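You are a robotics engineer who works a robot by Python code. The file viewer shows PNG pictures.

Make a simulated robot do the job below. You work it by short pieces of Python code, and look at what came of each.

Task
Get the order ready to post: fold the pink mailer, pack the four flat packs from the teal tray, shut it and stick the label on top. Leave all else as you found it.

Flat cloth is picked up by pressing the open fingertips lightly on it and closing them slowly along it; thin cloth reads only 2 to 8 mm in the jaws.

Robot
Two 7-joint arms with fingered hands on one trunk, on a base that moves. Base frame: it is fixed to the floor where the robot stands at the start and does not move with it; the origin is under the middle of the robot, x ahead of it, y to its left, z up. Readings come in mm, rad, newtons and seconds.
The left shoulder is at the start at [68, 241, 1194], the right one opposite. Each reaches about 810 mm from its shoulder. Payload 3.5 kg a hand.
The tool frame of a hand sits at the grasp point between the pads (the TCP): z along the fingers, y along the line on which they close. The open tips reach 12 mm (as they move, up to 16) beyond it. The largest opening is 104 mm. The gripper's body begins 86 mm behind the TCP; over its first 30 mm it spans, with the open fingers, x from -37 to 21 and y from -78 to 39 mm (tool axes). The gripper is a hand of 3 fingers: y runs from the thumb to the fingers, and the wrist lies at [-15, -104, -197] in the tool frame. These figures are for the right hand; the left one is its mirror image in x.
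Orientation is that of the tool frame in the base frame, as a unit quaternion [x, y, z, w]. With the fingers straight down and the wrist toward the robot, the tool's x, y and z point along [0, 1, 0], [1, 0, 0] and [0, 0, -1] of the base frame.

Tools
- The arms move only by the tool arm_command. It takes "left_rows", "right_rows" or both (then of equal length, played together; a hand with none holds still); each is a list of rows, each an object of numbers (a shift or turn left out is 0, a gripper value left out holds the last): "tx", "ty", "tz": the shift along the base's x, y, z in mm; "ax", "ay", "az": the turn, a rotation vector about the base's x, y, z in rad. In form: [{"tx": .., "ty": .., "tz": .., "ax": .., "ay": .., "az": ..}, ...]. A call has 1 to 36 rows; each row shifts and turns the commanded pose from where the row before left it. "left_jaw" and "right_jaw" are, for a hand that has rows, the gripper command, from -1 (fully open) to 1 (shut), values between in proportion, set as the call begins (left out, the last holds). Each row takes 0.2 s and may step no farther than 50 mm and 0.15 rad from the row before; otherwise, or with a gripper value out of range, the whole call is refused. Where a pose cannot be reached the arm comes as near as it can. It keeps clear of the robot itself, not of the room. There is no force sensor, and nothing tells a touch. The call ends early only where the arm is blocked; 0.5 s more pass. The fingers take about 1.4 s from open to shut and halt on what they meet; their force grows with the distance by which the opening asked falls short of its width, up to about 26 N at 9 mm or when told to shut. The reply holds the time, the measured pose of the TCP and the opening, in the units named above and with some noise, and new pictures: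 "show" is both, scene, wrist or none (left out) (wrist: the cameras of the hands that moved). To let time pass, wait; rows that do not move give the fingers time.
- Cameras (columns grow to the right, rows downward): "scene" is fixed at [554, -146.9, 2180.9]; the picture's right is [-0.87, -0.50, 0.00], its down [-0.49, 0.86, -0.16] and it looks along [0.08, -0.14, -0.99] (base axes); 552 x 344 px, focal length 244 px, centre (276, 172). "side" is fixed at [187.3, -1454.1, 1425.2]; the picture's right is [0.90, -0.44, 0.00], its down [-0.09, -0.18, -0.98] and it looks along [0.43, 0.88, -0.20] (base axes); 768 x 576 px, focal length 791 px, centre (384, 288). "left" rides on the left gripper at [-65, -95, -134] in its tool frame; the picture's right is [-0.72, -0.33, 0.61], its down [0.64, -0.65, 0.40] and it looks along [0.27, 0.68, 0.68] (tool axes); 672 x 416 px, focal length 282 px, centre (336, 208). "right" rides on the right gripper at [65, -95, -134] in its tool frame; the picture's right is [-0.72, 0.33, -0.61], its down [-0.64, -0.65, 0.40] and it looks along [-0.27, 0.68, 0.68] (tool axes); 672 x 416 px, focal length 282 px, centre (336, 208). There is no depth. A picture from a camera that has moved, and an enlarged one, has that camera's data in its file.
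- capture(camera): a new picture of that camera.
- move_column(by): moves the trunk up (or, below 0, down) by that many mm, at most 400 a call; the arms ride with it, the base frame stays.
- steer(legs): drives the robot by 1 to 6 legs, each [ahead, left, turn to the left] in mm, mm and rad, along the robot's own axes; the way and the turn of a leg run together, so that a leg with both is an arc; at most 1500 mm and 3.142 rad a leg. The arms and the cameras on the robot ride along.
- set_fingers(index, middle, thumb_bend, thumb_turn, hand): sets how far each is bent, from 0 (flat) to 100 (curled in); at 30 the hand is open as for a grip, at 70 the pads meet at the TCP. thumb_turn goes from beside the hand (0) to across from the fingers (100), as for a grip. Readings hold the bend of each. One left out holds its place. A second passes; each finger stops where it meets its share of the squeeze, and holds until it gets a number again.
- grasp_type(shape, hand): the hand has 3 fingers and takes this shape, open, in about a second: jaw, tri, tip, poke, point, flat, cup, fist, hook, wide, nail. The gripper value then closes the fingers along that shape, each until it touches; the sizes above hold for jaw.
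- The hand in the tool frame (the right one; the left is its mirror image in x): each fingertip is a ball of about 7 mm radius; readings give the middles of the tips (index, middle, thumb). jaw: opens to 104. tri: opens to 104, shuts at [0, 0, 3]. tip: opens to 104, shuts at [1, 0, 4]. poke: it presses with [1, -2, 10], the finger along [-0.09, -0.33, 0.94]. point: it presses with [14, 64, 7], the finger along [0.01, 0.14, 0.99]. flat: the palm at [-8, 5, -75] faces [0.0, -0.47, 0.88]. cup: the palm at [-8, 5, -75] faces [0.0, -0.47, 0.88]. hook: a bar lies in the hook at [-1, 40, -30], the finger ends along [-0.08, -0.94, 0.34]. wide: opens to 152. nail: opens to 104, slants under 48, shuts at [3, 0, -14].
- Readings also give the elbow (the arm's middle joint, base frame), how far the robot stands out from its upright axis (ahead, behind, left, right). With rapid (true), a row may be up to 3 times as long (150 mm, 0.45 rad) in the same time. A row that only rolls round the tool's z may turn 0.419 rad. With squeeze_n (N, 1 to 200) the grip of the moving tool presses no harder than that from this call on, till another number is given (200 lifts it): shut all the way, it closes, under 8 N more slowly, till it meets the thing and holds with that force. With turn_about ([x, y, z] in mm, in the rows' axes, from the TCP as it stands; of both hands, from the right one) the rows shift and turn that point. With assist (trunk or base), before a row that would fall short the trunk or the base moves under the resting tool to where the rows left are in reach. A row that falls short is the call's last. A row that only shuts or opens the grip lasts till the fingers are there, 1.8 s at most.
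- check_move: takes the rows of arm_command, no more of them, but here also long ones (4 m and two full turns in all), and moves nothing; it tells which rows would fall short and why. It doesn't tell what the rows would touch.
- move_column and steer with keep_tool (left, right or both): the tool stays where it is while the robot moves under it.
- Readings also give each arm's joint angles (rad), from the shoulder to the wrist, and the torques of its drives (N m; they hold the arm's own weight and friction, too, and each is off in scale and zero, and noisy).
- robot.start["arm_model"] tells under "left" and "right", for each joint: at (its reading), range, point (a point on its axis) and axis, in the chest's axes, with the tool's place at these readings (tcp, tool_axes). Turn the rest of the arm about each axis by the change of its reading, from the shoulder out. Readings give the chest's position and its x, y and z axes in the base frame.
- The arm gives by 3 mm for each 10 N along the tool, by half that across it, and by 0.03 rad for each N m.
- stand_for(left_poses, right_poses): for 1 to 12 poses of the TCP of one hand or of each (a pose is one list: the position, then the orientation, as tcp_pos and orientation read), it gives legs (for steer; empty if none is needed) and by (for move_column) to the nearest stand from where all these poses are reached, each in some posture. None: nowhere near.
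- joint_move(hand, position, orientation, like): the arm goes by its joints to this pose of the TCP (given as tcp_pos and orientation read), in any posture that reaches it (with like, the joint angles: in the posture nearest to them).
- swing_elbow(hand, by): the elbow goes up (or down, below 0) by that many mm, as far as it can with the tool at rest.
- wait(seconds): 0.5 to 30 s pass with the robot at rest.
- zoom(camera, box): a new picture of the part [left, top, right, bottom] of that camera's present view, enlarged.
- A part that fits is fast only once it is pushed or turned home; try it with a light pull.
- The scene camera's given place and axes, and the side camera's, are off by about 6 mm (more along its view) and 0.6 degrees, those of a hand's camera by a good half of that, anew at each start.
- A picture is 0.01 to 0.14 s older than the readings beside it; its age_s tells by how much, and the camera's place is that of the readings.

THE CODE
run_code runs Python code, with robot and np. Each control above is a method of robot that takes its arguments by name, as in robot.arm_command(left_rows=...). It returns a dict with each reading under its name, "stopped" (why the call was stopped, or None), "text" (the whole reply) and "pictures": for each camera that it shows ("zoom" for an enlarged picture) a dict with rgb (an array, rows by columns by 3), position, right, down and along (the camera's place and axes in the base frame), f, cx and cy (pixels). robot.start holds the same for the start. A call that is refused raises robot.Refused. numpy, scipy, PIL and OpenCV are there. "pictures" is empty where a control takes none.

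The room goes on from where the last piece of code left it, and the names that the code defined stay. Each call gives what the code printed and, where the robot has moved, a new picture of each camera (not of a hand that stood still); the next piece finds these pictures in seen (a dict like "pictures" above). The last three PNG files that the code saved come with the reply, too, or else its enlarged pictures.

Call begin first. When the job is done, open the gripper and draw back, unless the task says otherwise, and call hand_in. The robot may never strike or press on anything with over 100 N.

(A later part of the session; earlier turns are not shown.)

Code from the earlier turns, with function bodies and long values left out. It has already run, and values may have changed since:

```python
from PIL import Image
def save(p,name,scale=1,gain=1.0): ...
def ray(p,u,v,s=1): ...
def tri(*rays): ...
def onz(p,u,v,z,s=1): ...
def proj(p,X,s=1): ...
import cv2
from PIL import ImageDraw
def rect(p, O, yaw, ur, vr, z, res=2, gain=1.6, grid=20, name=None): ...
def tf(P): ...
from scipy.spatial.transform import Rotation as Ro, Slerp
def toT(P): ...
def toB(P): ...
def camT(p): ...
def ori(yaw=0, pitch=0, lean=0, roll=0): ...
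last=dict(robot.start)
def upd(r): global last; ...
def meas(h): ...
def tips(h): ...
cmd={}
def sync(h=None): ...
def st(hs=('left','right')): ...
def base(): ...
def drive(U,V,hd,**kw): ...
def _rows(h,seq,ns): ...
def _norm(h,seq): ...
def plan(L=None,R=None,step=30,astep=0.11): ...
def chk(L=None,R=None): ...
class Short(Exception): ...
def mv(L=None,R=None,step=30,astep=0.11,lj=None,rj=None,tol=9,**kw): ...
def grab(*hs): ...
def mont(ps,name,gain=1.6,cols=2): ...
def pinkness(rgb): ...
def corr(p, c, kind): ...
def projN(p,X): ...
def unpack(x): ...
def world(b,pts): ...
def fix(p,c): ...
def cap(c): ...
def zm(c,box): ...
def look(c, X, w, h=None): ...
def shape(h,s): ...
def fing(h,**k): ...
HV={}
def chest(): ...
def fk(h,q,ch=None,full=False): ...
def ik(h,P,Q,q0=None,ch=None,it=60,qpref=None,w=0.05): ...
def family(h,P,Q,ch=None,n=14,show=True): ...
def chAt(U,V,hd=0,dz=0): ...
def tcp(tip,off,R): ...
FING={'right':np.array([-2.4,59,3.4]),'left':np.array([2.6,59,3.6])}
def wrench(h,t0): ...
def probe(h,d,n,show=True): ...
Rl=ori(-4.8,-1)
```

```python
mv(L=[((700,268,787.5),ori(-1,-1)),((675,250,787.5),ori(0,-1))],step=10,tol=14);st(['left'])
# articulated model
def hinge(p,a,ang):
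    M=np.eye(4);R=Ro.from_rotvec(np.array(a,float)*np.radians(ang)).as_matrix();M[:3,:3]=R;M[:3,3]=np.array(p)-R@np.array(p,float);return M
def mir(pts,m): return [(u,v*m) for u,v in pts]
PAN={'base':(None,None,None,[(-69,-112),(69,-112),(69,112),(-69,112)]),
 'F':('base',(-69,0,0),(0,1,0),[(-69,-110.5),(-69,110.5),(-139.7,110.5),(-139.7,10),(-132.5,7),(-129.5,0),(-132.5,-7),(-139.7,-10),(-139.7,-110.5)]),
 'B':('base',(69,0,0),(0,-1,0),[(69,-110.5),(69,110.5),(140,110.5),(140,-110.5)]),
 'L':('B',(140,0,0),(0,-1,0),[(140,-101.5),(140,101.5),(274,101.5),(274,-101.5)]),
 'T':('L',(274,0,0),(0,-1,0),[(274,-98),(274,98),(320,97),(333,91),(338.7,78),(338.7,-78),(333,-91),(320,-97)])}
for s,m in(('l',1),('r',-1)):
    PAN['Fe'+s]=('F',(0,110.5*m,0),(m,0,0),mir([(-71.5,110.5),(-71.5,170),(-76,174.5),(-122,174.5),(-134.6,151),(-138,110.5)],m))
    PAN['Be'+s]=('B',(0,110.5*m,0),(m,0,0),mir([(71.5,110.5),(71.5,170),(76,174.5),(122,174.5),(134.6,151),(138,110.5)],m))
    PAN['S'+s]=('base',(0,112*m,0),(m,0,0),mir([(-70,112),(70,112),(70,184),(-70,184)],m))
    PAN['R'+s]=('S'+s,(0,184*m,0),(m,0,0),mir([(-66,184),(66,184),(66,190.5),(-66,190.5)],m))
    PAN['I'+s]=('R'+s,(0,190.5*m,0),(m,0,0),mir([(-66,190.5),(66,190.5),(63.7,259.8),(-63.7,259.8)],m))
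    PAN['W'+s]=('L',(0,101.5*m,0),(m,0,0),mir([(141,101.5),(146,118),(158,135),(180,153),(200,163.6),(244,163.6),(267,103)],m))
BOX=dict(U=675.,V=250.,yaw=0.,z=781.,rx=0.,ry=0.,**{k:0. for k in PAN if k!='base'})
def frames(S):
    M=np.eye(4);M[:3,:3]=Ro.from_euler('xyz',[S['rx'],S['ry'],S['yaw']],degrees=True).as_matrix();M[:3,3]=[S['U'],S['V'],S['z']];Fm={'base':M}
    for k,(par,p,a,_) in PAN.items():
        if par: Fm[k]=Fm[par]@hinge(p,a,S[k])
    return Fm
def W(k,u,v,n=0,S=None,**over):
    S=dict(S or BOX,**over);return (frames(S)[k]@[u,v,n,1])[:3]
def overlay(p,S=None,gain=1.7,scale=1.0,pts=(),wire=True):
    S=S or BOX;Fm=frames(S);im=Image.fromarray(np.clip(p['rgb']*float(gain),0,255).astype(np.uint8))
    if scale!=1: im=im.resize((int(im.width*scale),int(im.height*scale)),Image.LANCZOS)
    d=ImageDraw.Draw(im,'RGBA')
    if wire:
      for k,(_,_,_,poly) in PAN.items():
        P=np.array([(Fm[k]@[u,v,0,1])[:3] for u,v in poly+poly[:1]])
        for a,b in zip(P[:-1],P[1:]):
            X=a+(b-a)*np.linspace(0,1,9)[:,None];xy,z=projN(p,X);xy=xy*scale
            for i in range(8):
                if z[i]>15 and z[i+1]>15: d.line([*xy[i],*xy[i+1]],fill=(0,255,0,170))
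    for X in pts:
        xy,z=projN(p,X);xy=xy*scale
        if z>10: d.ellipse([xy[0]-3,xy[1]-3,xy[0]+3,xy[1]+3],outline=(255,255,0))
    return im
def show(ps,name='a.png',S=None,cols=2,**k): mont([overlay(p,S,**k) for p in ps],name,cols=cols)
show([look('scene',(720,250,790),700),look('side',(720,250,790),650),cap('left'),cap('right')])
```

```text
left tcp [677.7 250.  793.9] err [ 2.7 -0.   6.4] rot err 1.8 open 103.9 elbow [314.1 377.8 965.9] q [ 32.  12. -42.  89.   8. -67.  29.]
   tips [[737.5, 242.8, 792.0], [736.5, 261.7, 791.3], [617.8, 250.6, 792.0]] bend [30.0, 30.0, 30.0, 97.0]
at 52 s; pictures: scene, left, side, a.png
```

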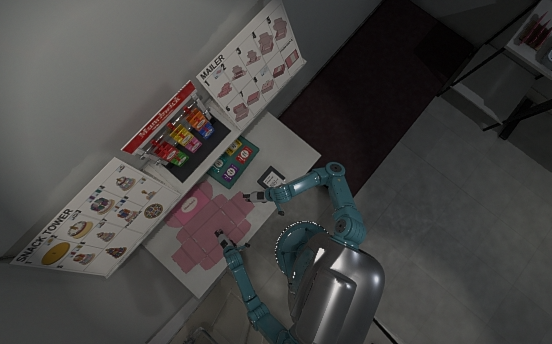

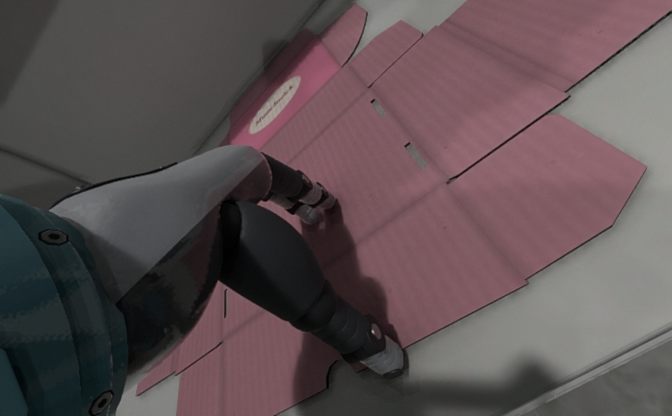

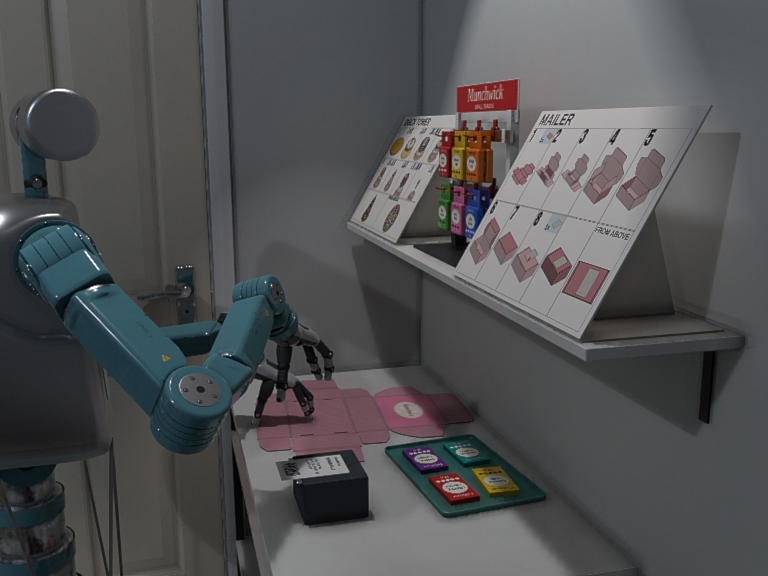

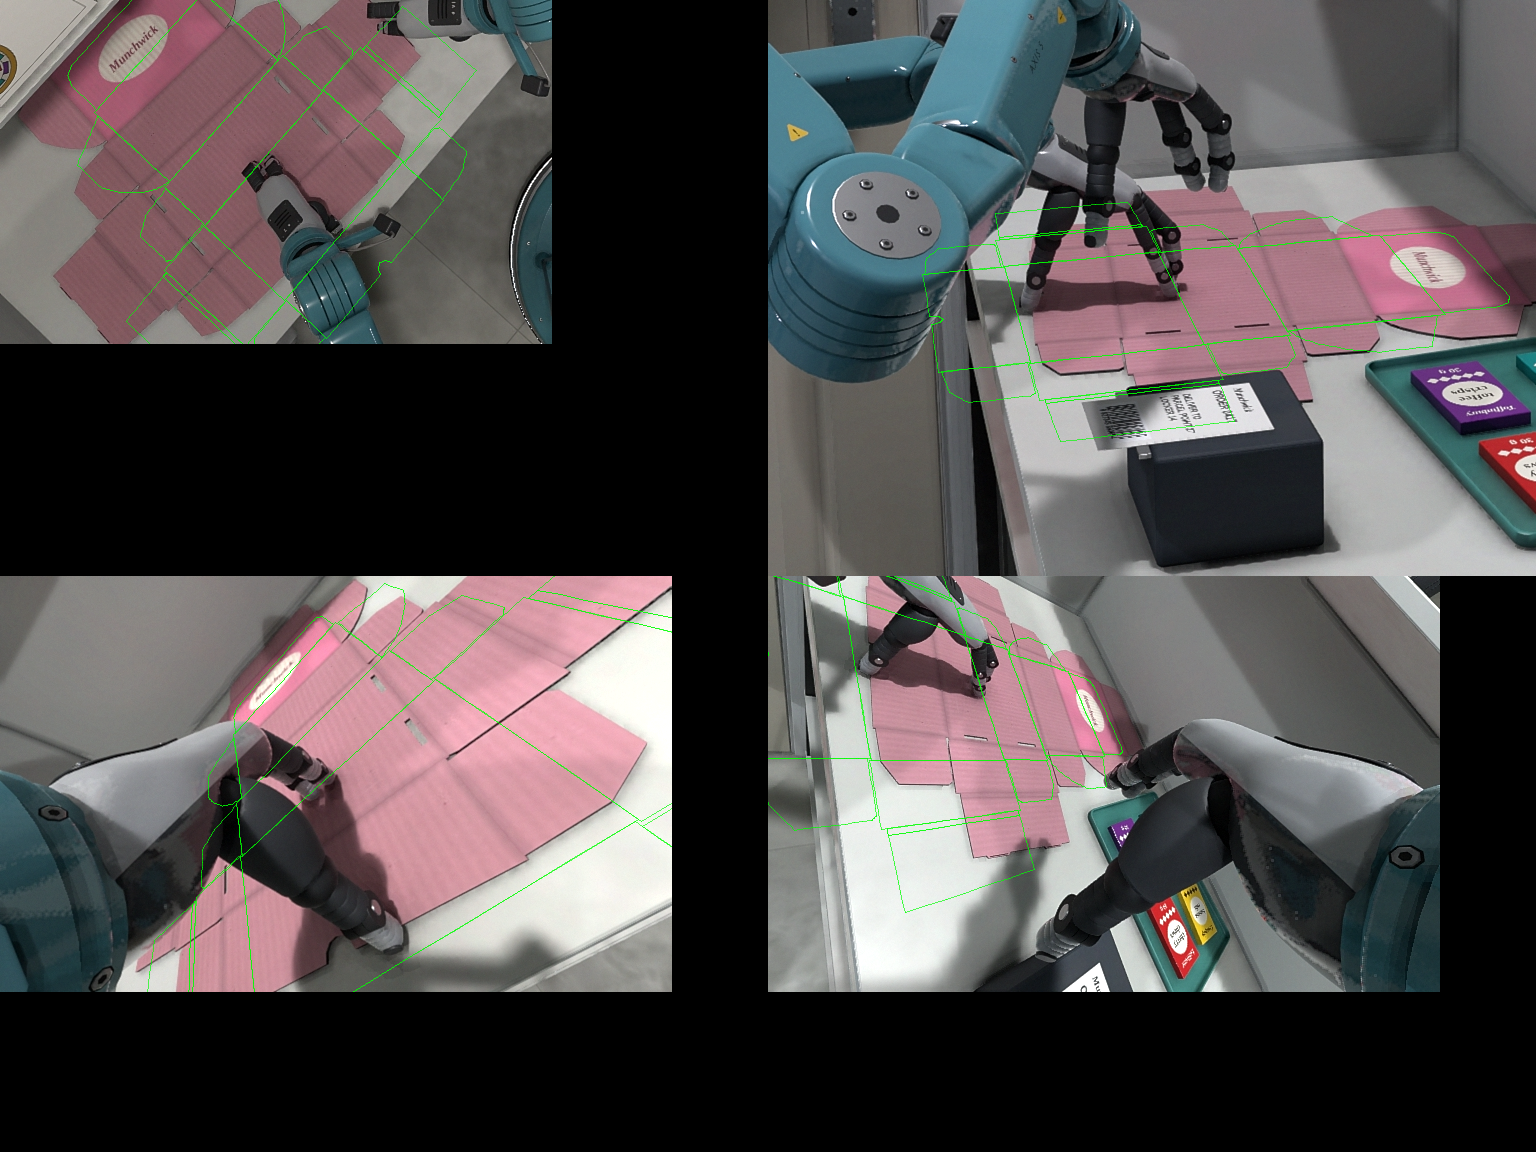

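```python
BOX.update(U=763.4,V=277.3,yaw=-4.8)
mv(L=((680,260,860),ori(0,10)),tol=14)
fing('left',index=25,middle=25,thumb_bend=10,thumb_turn=0);print(last['left_fingertips'],last['left_bend'])
def foff(h,k='fing'):
    t=np.array(last[h+'_fingertips']);return {'fing':(t[0]+t[1])/2,'index':t[0],'middle':t[1],'thumb':t[2]}[k]
def at(h,P,R,k='fing'): return (tcp(P,foff(h,k),R),R)
Rl=ori(-5,22)
mv(L=[at('left',(790,270,830),Rl),at('left',(790,270,795),Rl)])
probe('left',(0,0,-3),4)
def s2(name='a.png',X=None,w=600,S=None,hs=('left','right'),wire=True):
    S=S or BOX;X=X if X is not None else (S['U']+30,S['V'],810)
    ps=[look('scene',X,w*1.1),look('side',X,w)]+[cap(h) for h in hs]
    ims=[overlay(p,S,scale=672/p['rgb'].shape[1],wire=wire) for p in ps];ims[1]=ims[1].crop((0,42,672,461))
    mont(ims,name);return ps
ps=s2()
```

```text
[[-7.5, 63.9, 1.7], [10.6, 67.5, 3.5], [-72.6, -69.4, -28.9]] [26.0, 25.0, 6.0, 50.0]
[728.2 273.8 769.8] err [-1.5 -1.1  0.3] F [-4.9  1.2  3.1] tipz [792.4 792.1 835.1] [26.0, 25.0, 8.0, 1.0]
[728.2 273.8 766.8] err [-0.8 -0.3 -0.1] F [-4.5  1.2  3.6] tipz [789.  788.7 831.7] [26.0, 25.0, 6.0, 1.0]
[728.2 273.8 763.8] err [-1.9 -1.3  1.4] F [-1.8  1.6  3.7] tipz [790.  788.7 830. ] [25.0, 25.0, 6.0, 1.0]
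[728.2 273.8 760.8] err [-0.6 -1.3  4.8] F [-1.   1.   6.9] tipz [790.9 788.3 829.4] [25.0, 24.0, 6.0, 1.0]
at 59 s; pictures: scene, left, side, a.png
```

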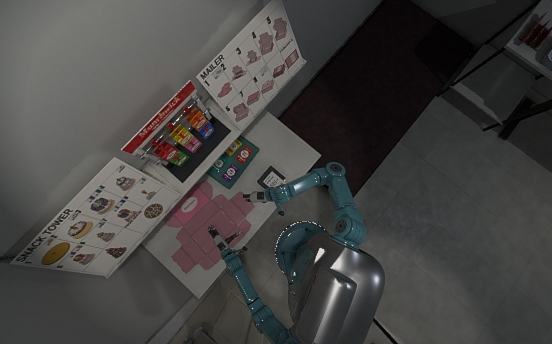

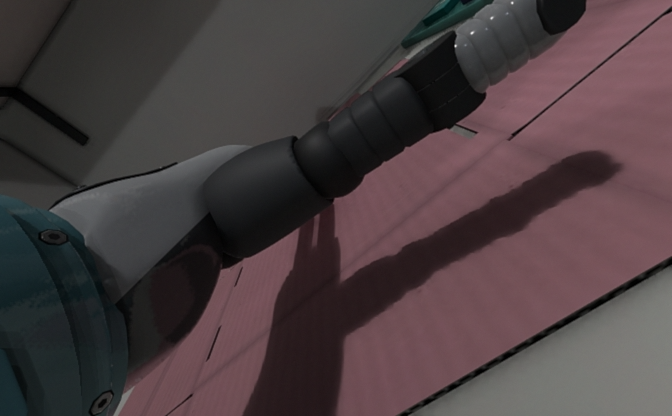

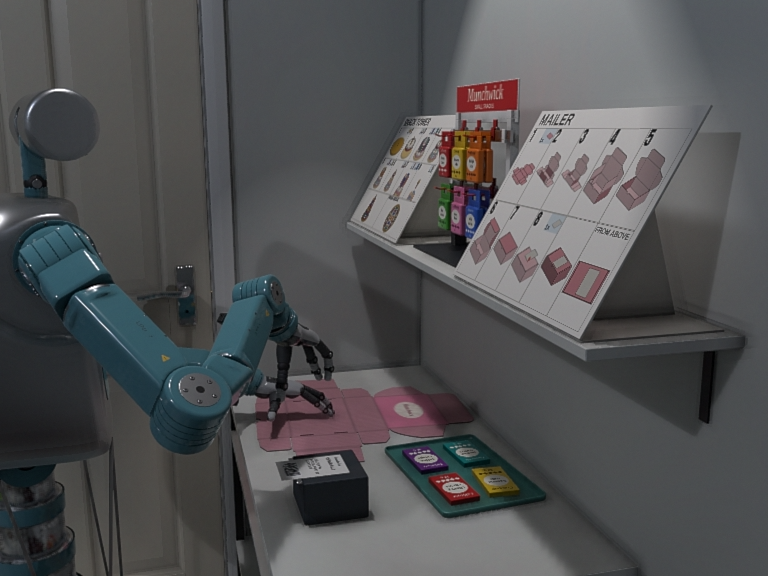

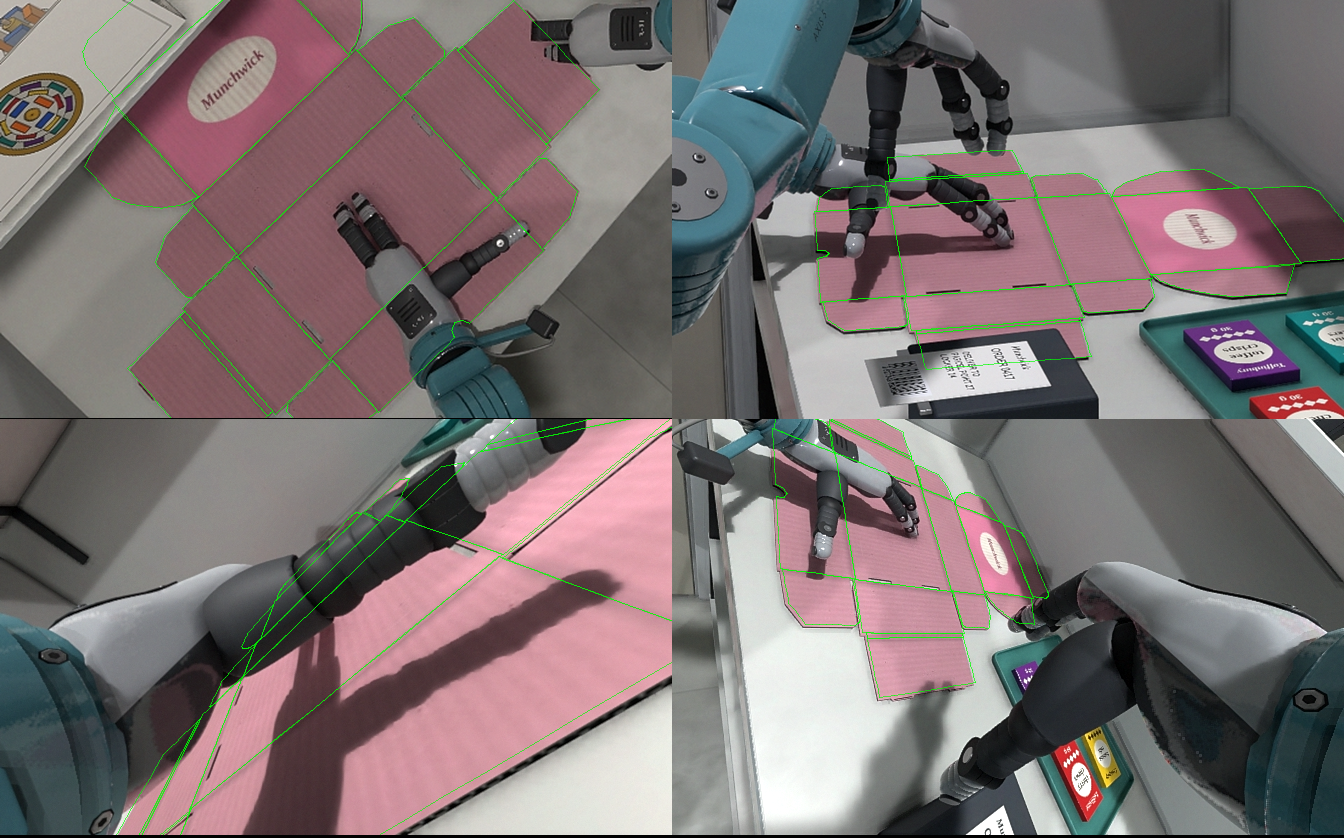

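```python
fing('left',thumb_bend=60,thumb_turn=0);upd(robot.wait(seconds=1))
mv(L=(cmd['left'][0]+[-35,-8,0],),step=7,tol=14);st(['left'])
BOX.update(U=763.4-35,V=277.3-8)
ps=s2()
```

```text
left tcp [691.3 264.  762. ] err [-1.9 -1.9  1.2] rot err 0.3 open 117.1 elbow [260.9 382.7 946.3] q [ 21.  15. -40.  85.  -6. -32.  32.]
   tips [[754.2, 253.6, 790.6], [757.5, 268.0, 787.9], [660.8, 169.5, 830.3]] bend [22.0, 24.0, 40.0, 8.0]
at 63 s; pictures: scene, left, side, a.png
```

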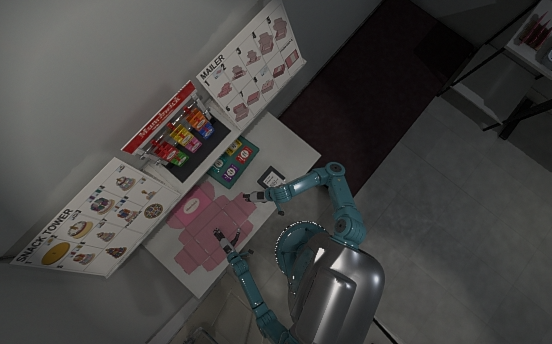

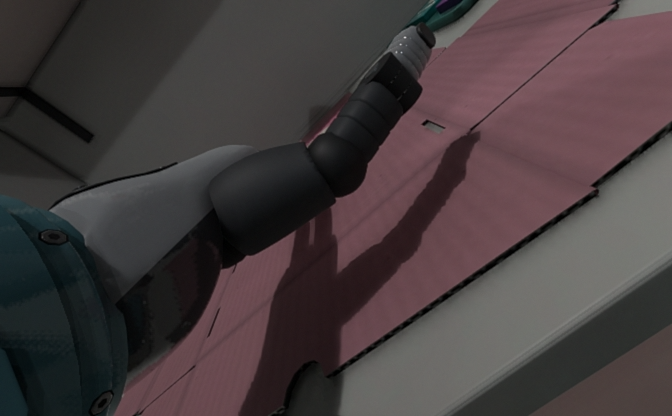

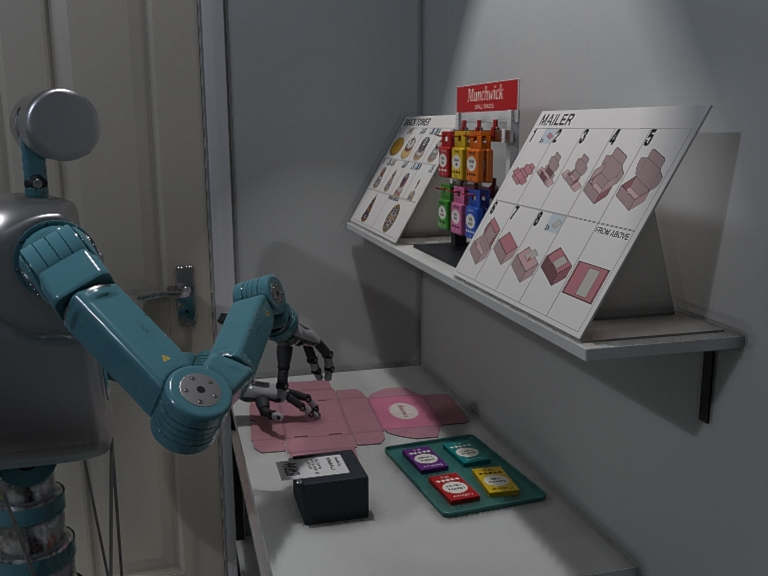

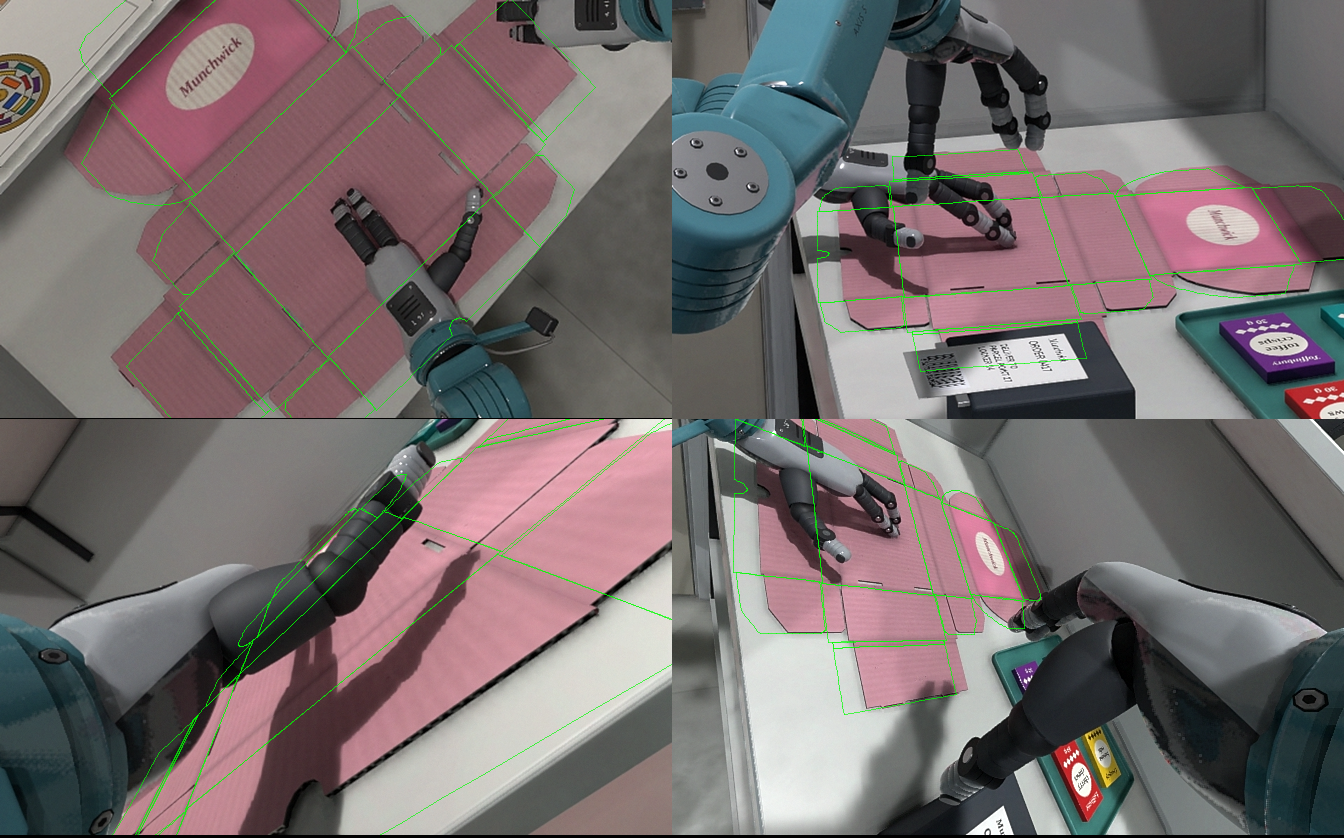

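```python
from scipy.optimize import minimize
def clipz(P,p,zmin=20):
    z=(P-p['position'])@p['along']
    if z.min()>=zmin: return P
    out=[]
    for i in range(len(P)):
        j=(i+1)%len(P)
        if z[i]>=zmin: out.append(P[i])
        if (z[i]>=zmin)!=(z[j]>=zmin): out.append(P[i]+(P[j]-P[i])*(zmin-z[i])/(z[j]-z[i]))
    return np.array(out)
PH={k:np.array([[u,v,0,1] for u,v in v_[3]],float) for k,v_ in PAN.items()}
def hinge(p,a,ang):
    M=np.eye(4);R=cv2.Rodrigues(np.array(a,float)*np.radians(ang))[0];M[:3,:3]=R;M[:3,3]=np.array(p)-R@np.array(p,float);return M
def polys(S):
    Fm=frames(S);return {k:(PH[k]@Fm[k].T)[:,:3] for k in PAN}
def sil(p,PL):
    m=np.zeros(p['rgb'].shape[:2],np.uint8)
    for P in PL.values():
        P=clipz(P,p)
        if len(P)<3: continue
        xy,_=projN(p,P);cv2.fillPoly(m,[np.round(np.clip(xy-.5,-2e4,2e4)*16).astype(np.int32)],1,cv2.LINE_8,4)
    return m
def pmask(p):
    a=cv2.GaussianBlur(p['rgb'].astype(np.float32),(0,0),0.7)+3;s=a.sum(-1)/3
    return ((a[...,0]-a[...,1])/s>0.16)&((a[...,2]-a[...,1])/s>-0.02)&(a[...,0]>a[...,2])&(a[...,1]/a[...,0]>0.4)
def fit(ps,free,S=None,wocc=0.35,apply=True,band=45):
    S=dict(S or BOX);PL=polys(S);Wt=[]
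    for p in ps:
        pm=pmask(p);near=cv2.dilate(sil(p,PL),np.ones((2*band+1,2*band+1),np.uint8))>0
        zz=max(150,projN(p,[S['U'],S['V'],S['z']])[1]);wt=(zz/p['f'])
        Wt.append((np.where(pm&near,-1.0,wocc)*wt).astype(np.float32))
    sc=np.array([{'U':2,'V':2,'z':2,'yaw':.7,'rx':1,'ry':1}.get(k,3) for k in free],float);x0=np.array([S[k] for k in free],float)
    def cost(x):
        T=dict(S,**dict(zip(free,x0+x*sc)));PL=polys(T)
        return sum(cv2.sumElems(cv2.bitwise_and(w,w,mask=sil(p,PL)))[0] for p,w in zip(ps,Wt))+1.0*(x**2).sum()
    x=np.zeros(len(free));c=cost(x)
    for stp in(4,2,1,.5,.25):
        for rep in range(12):
            imp=False
            for i in range(len(free)):
                for sg in(1,-1):
                    while True:
                        y=x.copy();y[i]+=sg*stp;cy=cost(y)
                        if cy<c: x,c,imp=y,cy,True
                        else: break
            if not imp: break
    res={k:round(float(v),1) for k,v in zip(free,x0+x*sc)};print('fit',res)
    if apply: BOX.update(res)
    return res
import time;t=time.time();fit(ps,['U','V','yaw']);print(time.time()-t)
P=tips('left')[:2].mean(0)
mv(L=at('left',(P[0],P[1],800),ori(-5,16)),tol=14)
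fing('left',index=25,middle=25)
mv(L=at('left',(P[0],P[1],779),ori(-5,16)),tol=14,step=8);st(['left'])
mv(L=at('left',(P[0]-40,P[1]-10,779),ori(-5,16)),tol=14,step=8);st(['left'])
BOX['U']-=30;ps=s2();fit(ps,['U','V','yaw']);ps=s2()
```

```text
fit {'U': 747.9, 'V': 271.3, 'yaw': -4.5}
2.0025532245635986
left tcp [690.7 262.7 768.6] err [-0.5 -1.1  6.1] rot err 1.8 open 113.6 elbow [273.3 392.6 949.9] q [ 24.  16. -42.  87.   0. -39.  30.]
   tips [[752.6, 250.1, 788.5], [758.0, 267.7, 788.1], [666.8, 167.0, 839.1]] bend [25.0, 24.0, 39.0, 9.0]
left tcp [652.7 252.2 770. ] err [ 2.1 -2.   8.7] rot err 2.1 open 114.2 elbow [238.1 392.3 943.4] q [ 17.  18. -41.  96.  -5. -42.  31.]
   tips [[713.3, 239.6, 790.1], [718.1, 257.2, 787.9], [628.1, 156.5, 840.8]] bend [25.0, 25.0, 38.0, 9.0]
fit {'U': 736.9, 'V': 269.8, 'yaw': -4.2}
at 68 s; pictures: scene, left, side, a.png
```

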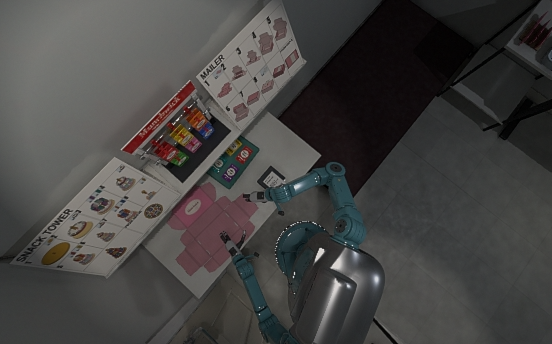

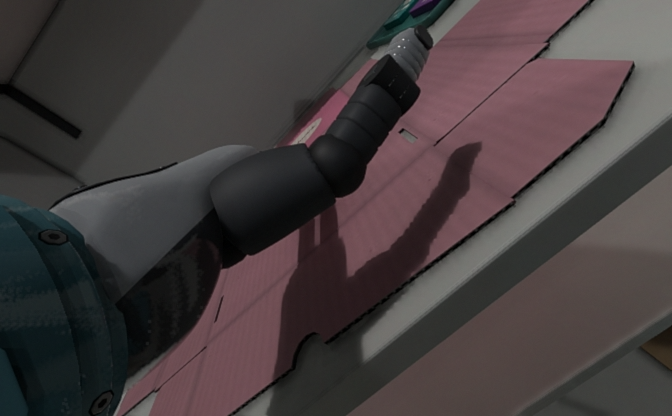

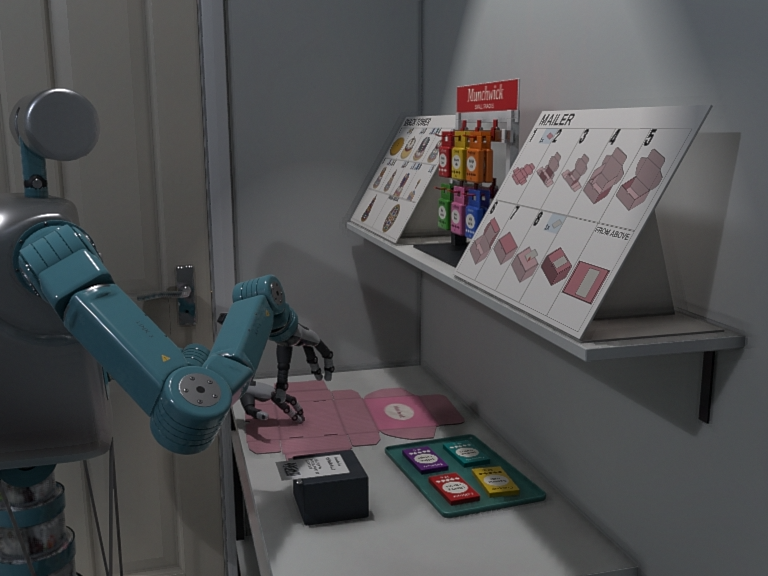

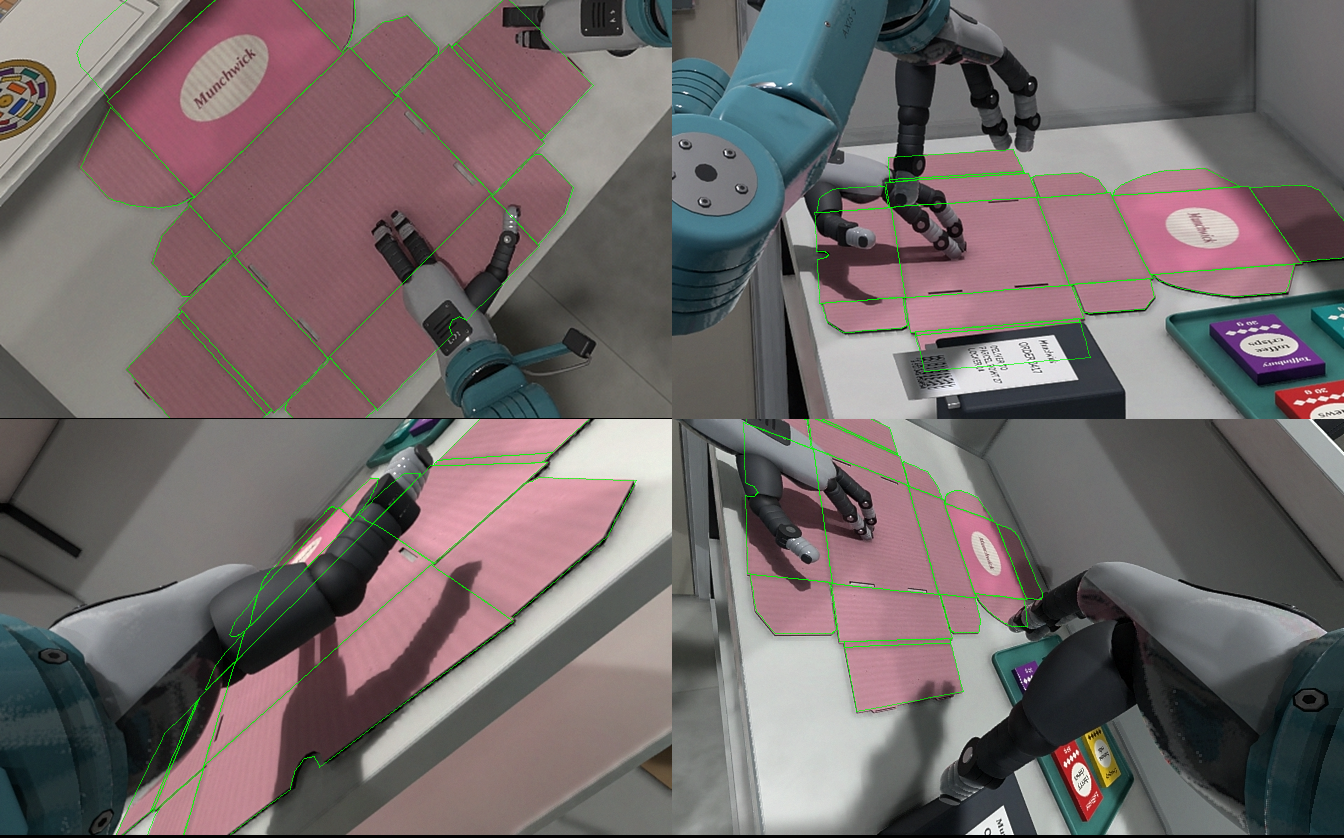

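```python
def toolview(p,pose,yr=(-110,130),zr=(-150,30),x=0,res=4,gain=2.2):
    P0,R=pose;ys=np.arange(yr[0],yr[1],1/res);zs=np.arange(zr[0],zr[1],1/res)
    X=P0+R[:,0]*x+ys[None,:,None]*R[:,1]+zs[:,None,None]*R[:,2];xy,_=projN(p,X)
    im=Image.fromarray(np.clip(cv2.remap(p['rgb'],(xy[...,0]-.5).astype(np.float32),(xy[...,1]-.5).astype(np.float32),cv2.INTER_CUBIC)*float(gain),0,255).astype(np.uint8));d=ImageDraw.Draw(im,'RGBA')
    for y in range(int(np.ceil(yr[0]/10))*10,yr[1],10): d.line([(y-yr[0])*res,0,(y-yr[0])*res,im.height],fill=(0,255,255,60));d.text(((y-yr[0])*res,0),str(y),fill=(255,255,0))
    for z in range(int(np.ceil(zr[0]/10))*10,zr[1],10): d.line([0,(z-zr[0])*res,im.width,(z-zr[0])*res],fill=(0,255,255,60));d.text((0,(z-zr[0])*res),str(z),fill=(255,255,0))
    return im
toolview(HV[('jaw',-1)],HV[('jaw',-1)]['pose'],yr=(-150,100),zr=(-200,30)).save('a.png')
mv(R=((730,20,940),ori(-10,0)))
shape('right','nail');mv(R=(None,),rj=0.1);upd(robot.wait(seconds=1))
def handpic(h,off=(0,0,-20),w=200):
    p,R=meas(h);z=look('side',p+R@np.array(off,float),w);z['pose']=(p,R);return z
z=handpic('right');print(last['right_fingertips'],last['right_bend']);toolview(z,z['pose'],yr=(-70,70),zr=(-70,10),res=8).save('b.png')
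fing('right',index=0,middle=0);upd(robot.wait(seconds=1.5));print(last['right_fingertips'],last['right_bend'])
z=handpic('right',(0,30,-30),260);toolview(z,z['pose'],yr=(-70,130),zr=(-100,10),res=6).save('c.png')
```

```text
[[0.8, 30.3, -14.8], [-9.2, -3.0, -47.2], [0.7, -31.2, -14.9]] [61.0, 93.0, 39.0, 100.0]
[[11.5, 90.0, -19.4], [-9.8, 71.4, -6.1], [0.7, -31.2, -14.9]] [7.0, 24.0, 39.0, 100.0]
at 76 s; pictures: scene, right, side, a.png, b.png, c.png
```

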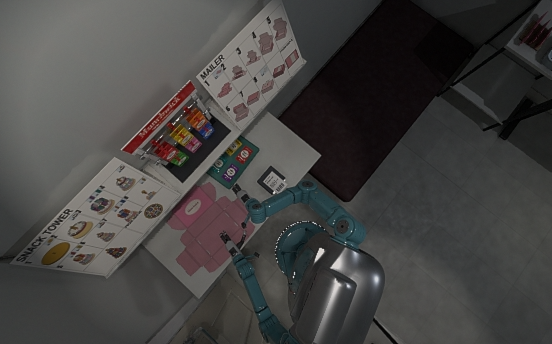

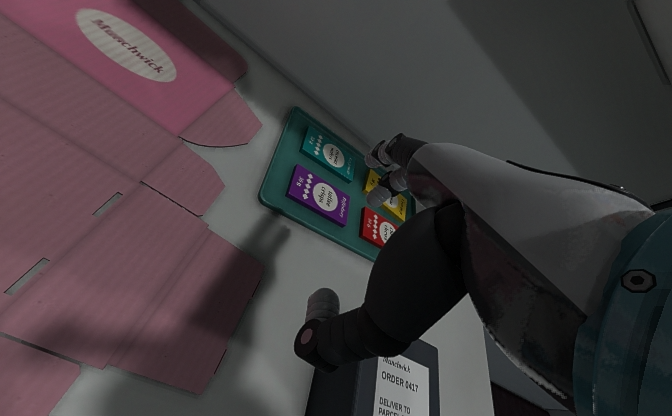

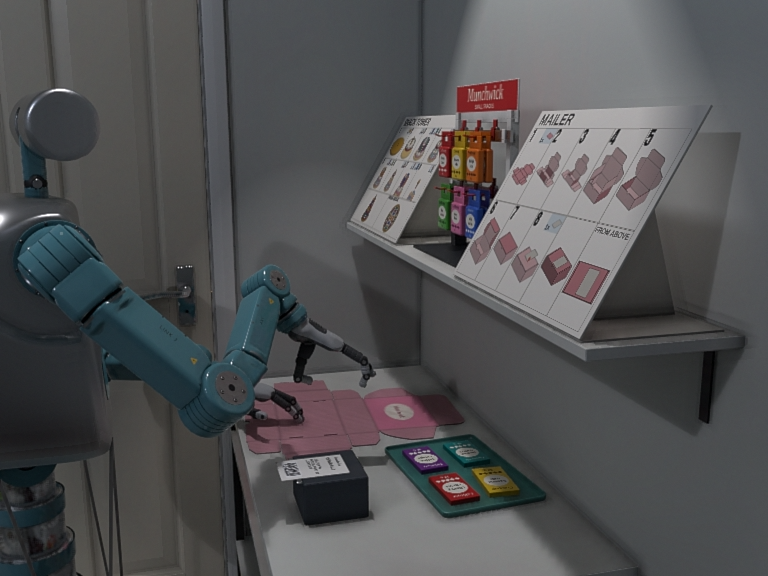

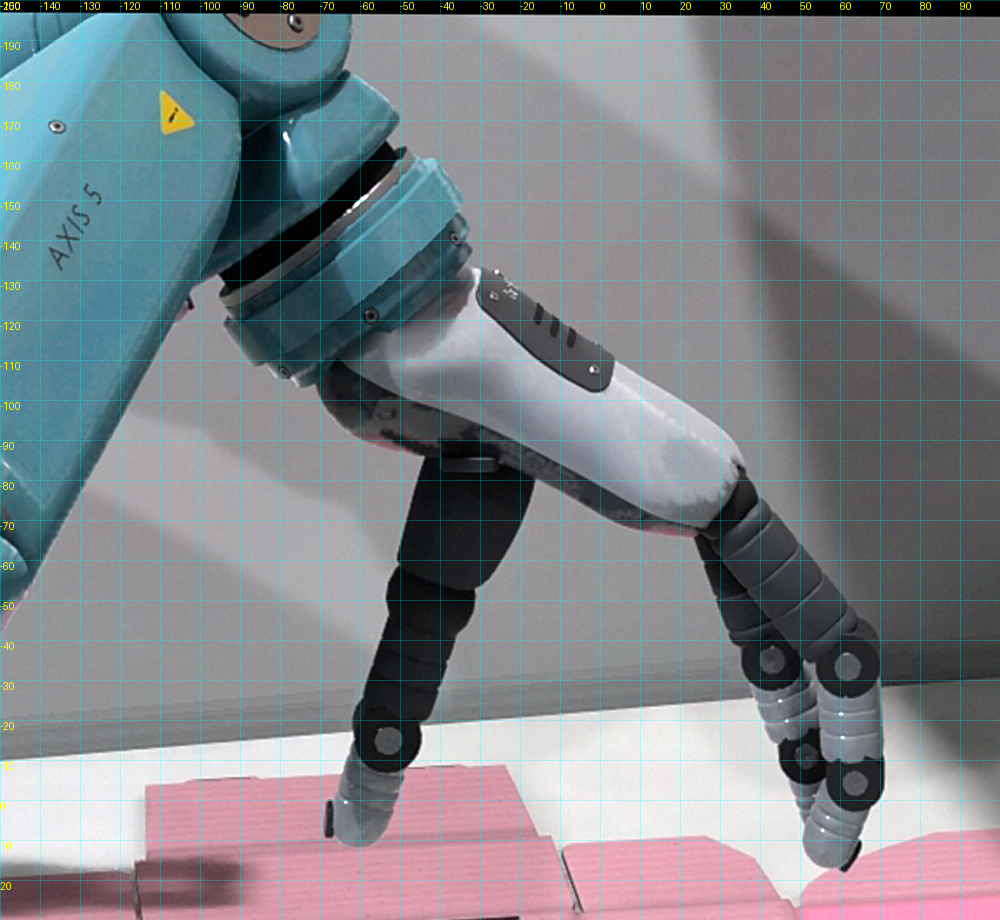

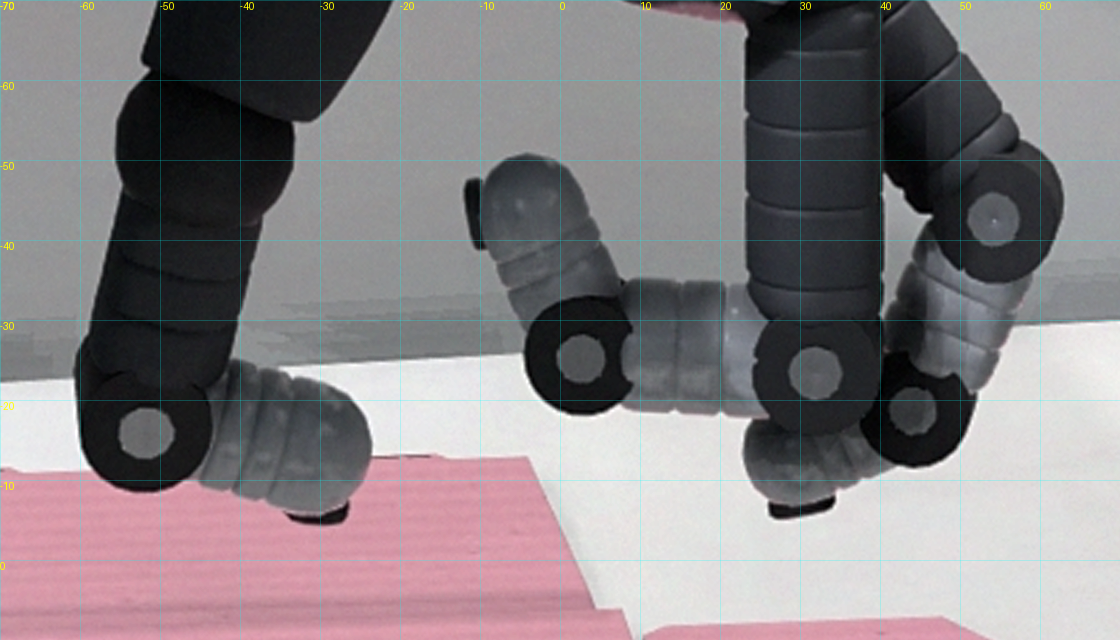

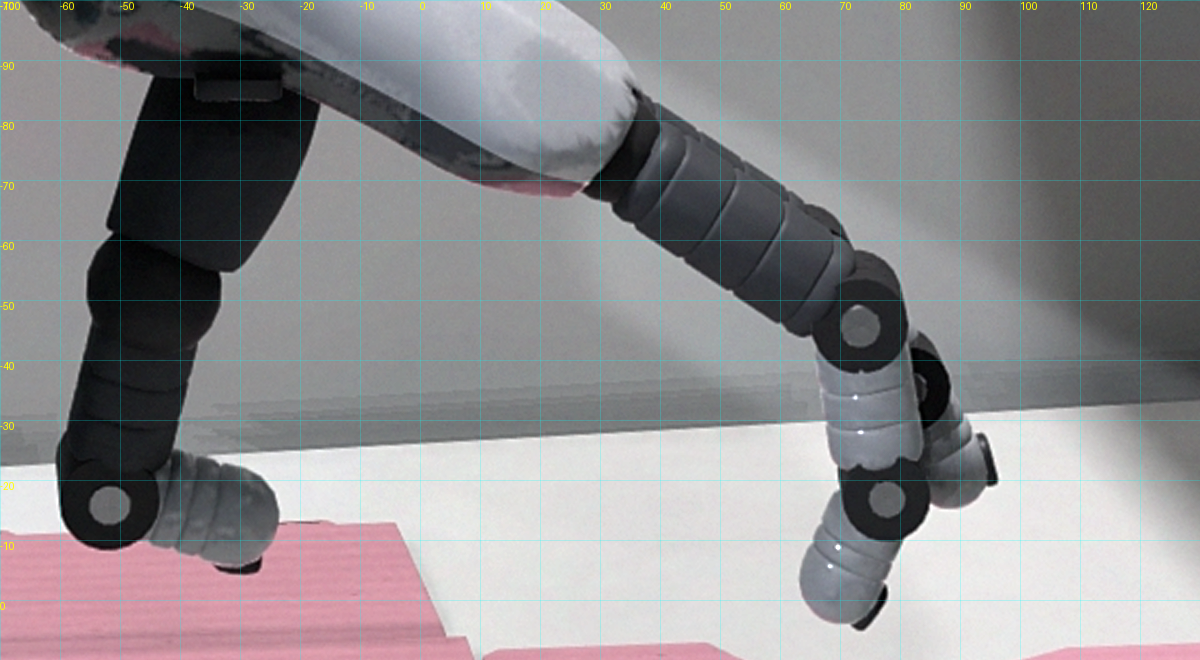

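```python
def fing(h,n=4,**k):
    for i in range(n):
        b0=np.array(last[h+'_bend']);r=upd(robot.set_fingers(hand=h,**k))
        if abs(np.array(last[h+'_bend'])-b0).max()<4 or all(abs(last[h+'_bend'][['index','middle','thumb_bend','thumb_turn'].index(a)]-v)<2.5 for a,v in k.items()): break
    print(h,'bend',last[h+'_bend'],last[h+'_fingertips']);return r
fing('right',index=0,middle=0)
mv(L=at('left',(735,290,810),ori(-5,10)),tol=14)
fing('left',index=25,middle=25)
mv(L=[at('left',(735,290,795),ori(-5,10)),at('left',(735,290,782),ori(-5,10))],tol=14,step=8)
Rr=ori(10,2);E=W('Ir',-64.7,-232);print(E)
mv(R=[at('right',(E[0]-20,E[1],850),Rr,'thumb'),at('right',(E[0]-20,E[1],797),Rr,'thumb')])
probe('right',(0,0,-2.5),5);st()
z=handpic('right',(0,-20,-10),200);save(z,'b.png',1,2);ps=s2()
```

```text
right bend [0.0, 0.0, 39.0, 100.0] [[10.7, 95.9, -25.2], [-11.2, 105.6, -19.9], [0.7, -31.2, -14.9]]
left bend [26.0, 25.0, 39.0, 8.0] [[-6.1, 64.2, 0.8], [10.6, 67.4, 3.4], [-96.0, 6.9, -70.2]]
[655.4  43.2 781. ]
[666.7  48.  780.7] err [ 1.2 -1.7 -1.3] F [-1.2 -2.2  1.9] tipz [808.  803.  793.2] [0.0, 0.0, 39.0, 100.0]
[666.7  48.  778.2] err [ 1.1 -2.6 -0.9] F [-0.7 -1.7  0.6] tipz [805.9 800.9 791.1] [0.0, 0.0, 39.0, 100.0]
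[666.7  48.  775.7] err [ 0.8 -1.7 -0.6] F [-0.8 -0.8  2.2] tipz [803.7 798.7 788.9] [0.0, 0.0, 39.0, 100.0]
[666.7  48.  773.2] err [ 1.3 -1.7  0.6] F [-2.8 -2.2  6.1] tipz [801.8 796.8 788.4] [0.0, 0.0, 39.0, 100.0]
[666.7  48.  770.7] err [ 1.  -1.8  2.9] F [-4.9 -3.7 11.5] tipz [802.1 797.  788.1] [0.0, 0.0, 39.0, 100.0]
left tcp [669.6 291.  779.3] err [-0.3 -2.4  6.7] rot err 1.7 open 113.6 elbow [269.  416.6 960. ] q [ 26.  22. -41.  92.  10. -48.  25.]
   tips [[731.9, 277.7, 792.6], [736.7, 295.4, 788.2], [653.3, 195.7, 848.9]] bend [26.0, 25.0, 39.0, 8.0]
right tcp [667.7  46.2 773.6] err [ 1.  -1.8  2.9] rot err 0.2 open 112.8 elbow [ 448.7 -242.2  963.9] q [ 27.  26. -54. 104.  -2. -75.  62.]
   tips [[759.4, 73.2, 802.1], [773.0, 53.4, 797.0], [637.1, 40.7, 788.1]] bend [0.0, 0.0, 39.0, 100.0]
at 87 s; pictures: scene, right, left, side, b.png, a.png
```

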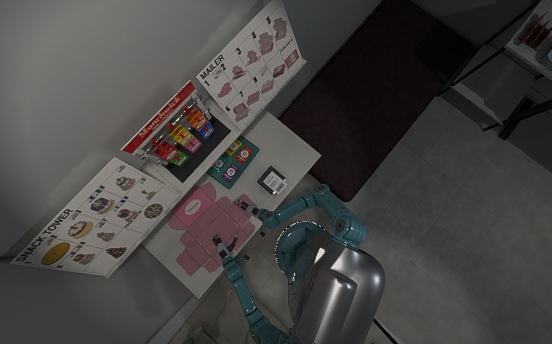

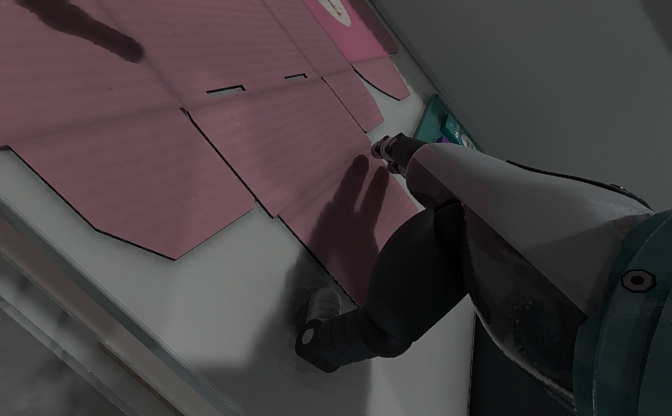

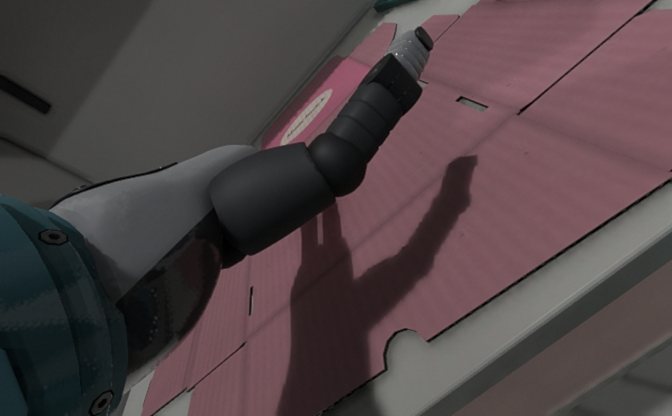

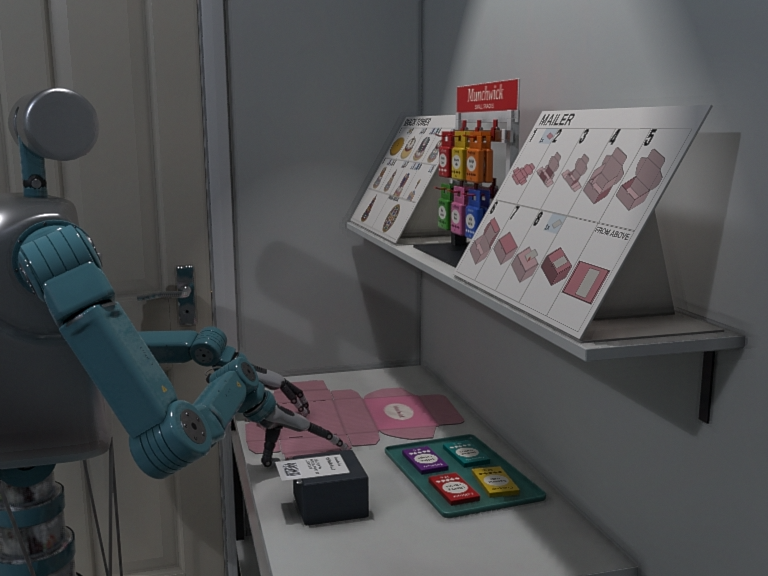

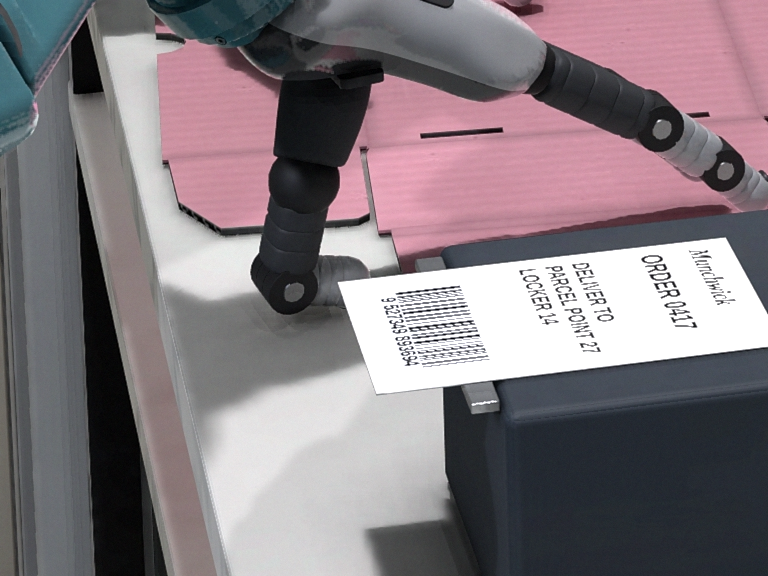

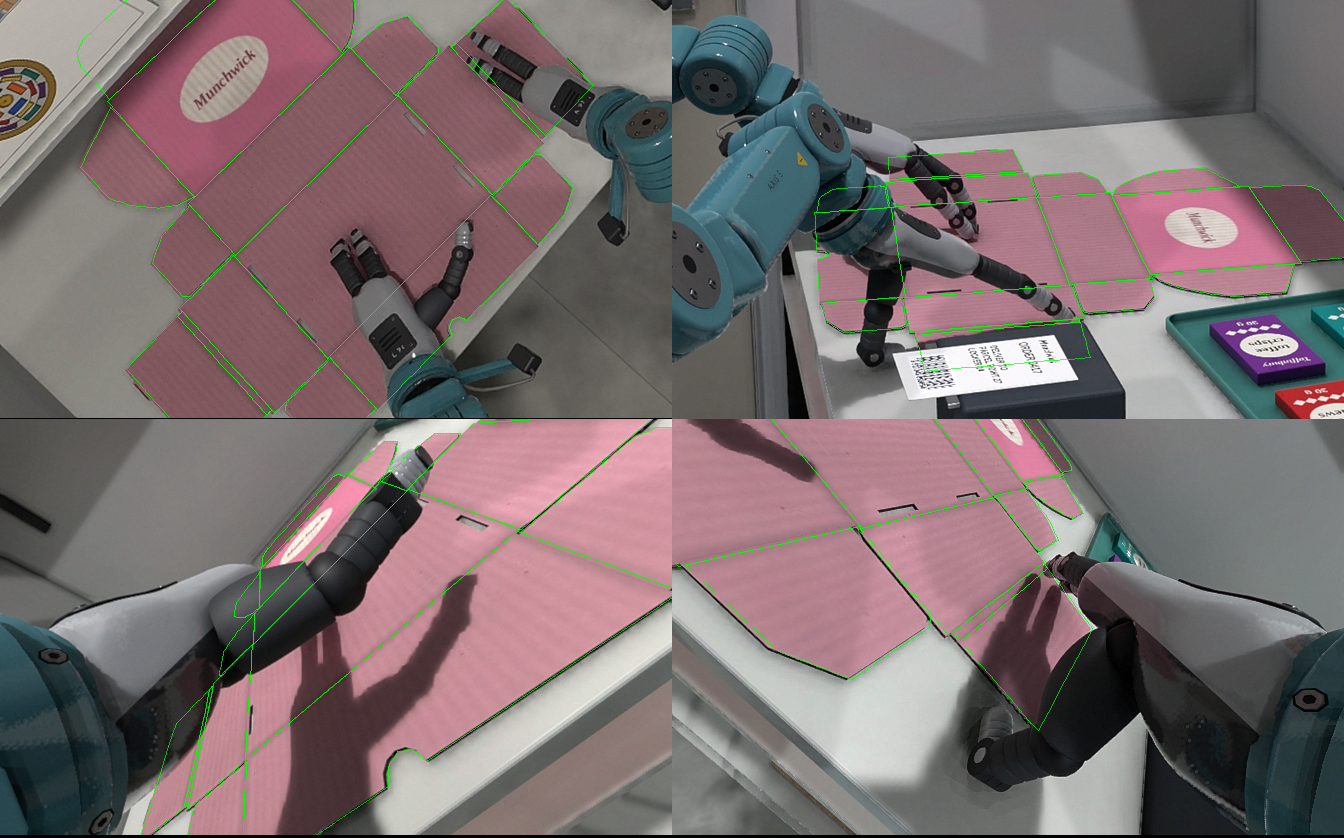

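```python
mv(R=(cmd['right'][0]+[0,0,1.5],))
ims=[]
for i in range(4):
    mv(R=(cmd['right'][0]+[[14,5,5,5][i],0,0],),step=4);print(tips('right')[2],meas('right')[0]-cmd['right'][0])
    ims.append(overlay(zm('right',[230,230,430,354])))
mont(ims,'b.png');ps=s2()
```

```text
[649.8  41.7 788.6] [ 0.4 -1.7  1.7]
[652.9  41.6 787.2] [-0.5 -1.9  1.6]
[658.4  41.2 787.4] [-0.1 -2.3  1.8]
[662.5  40.8 788.3] [-0.9 -2.8  2.7]
at 92 s; pictures: scene, right, side, b.png, a.png
```

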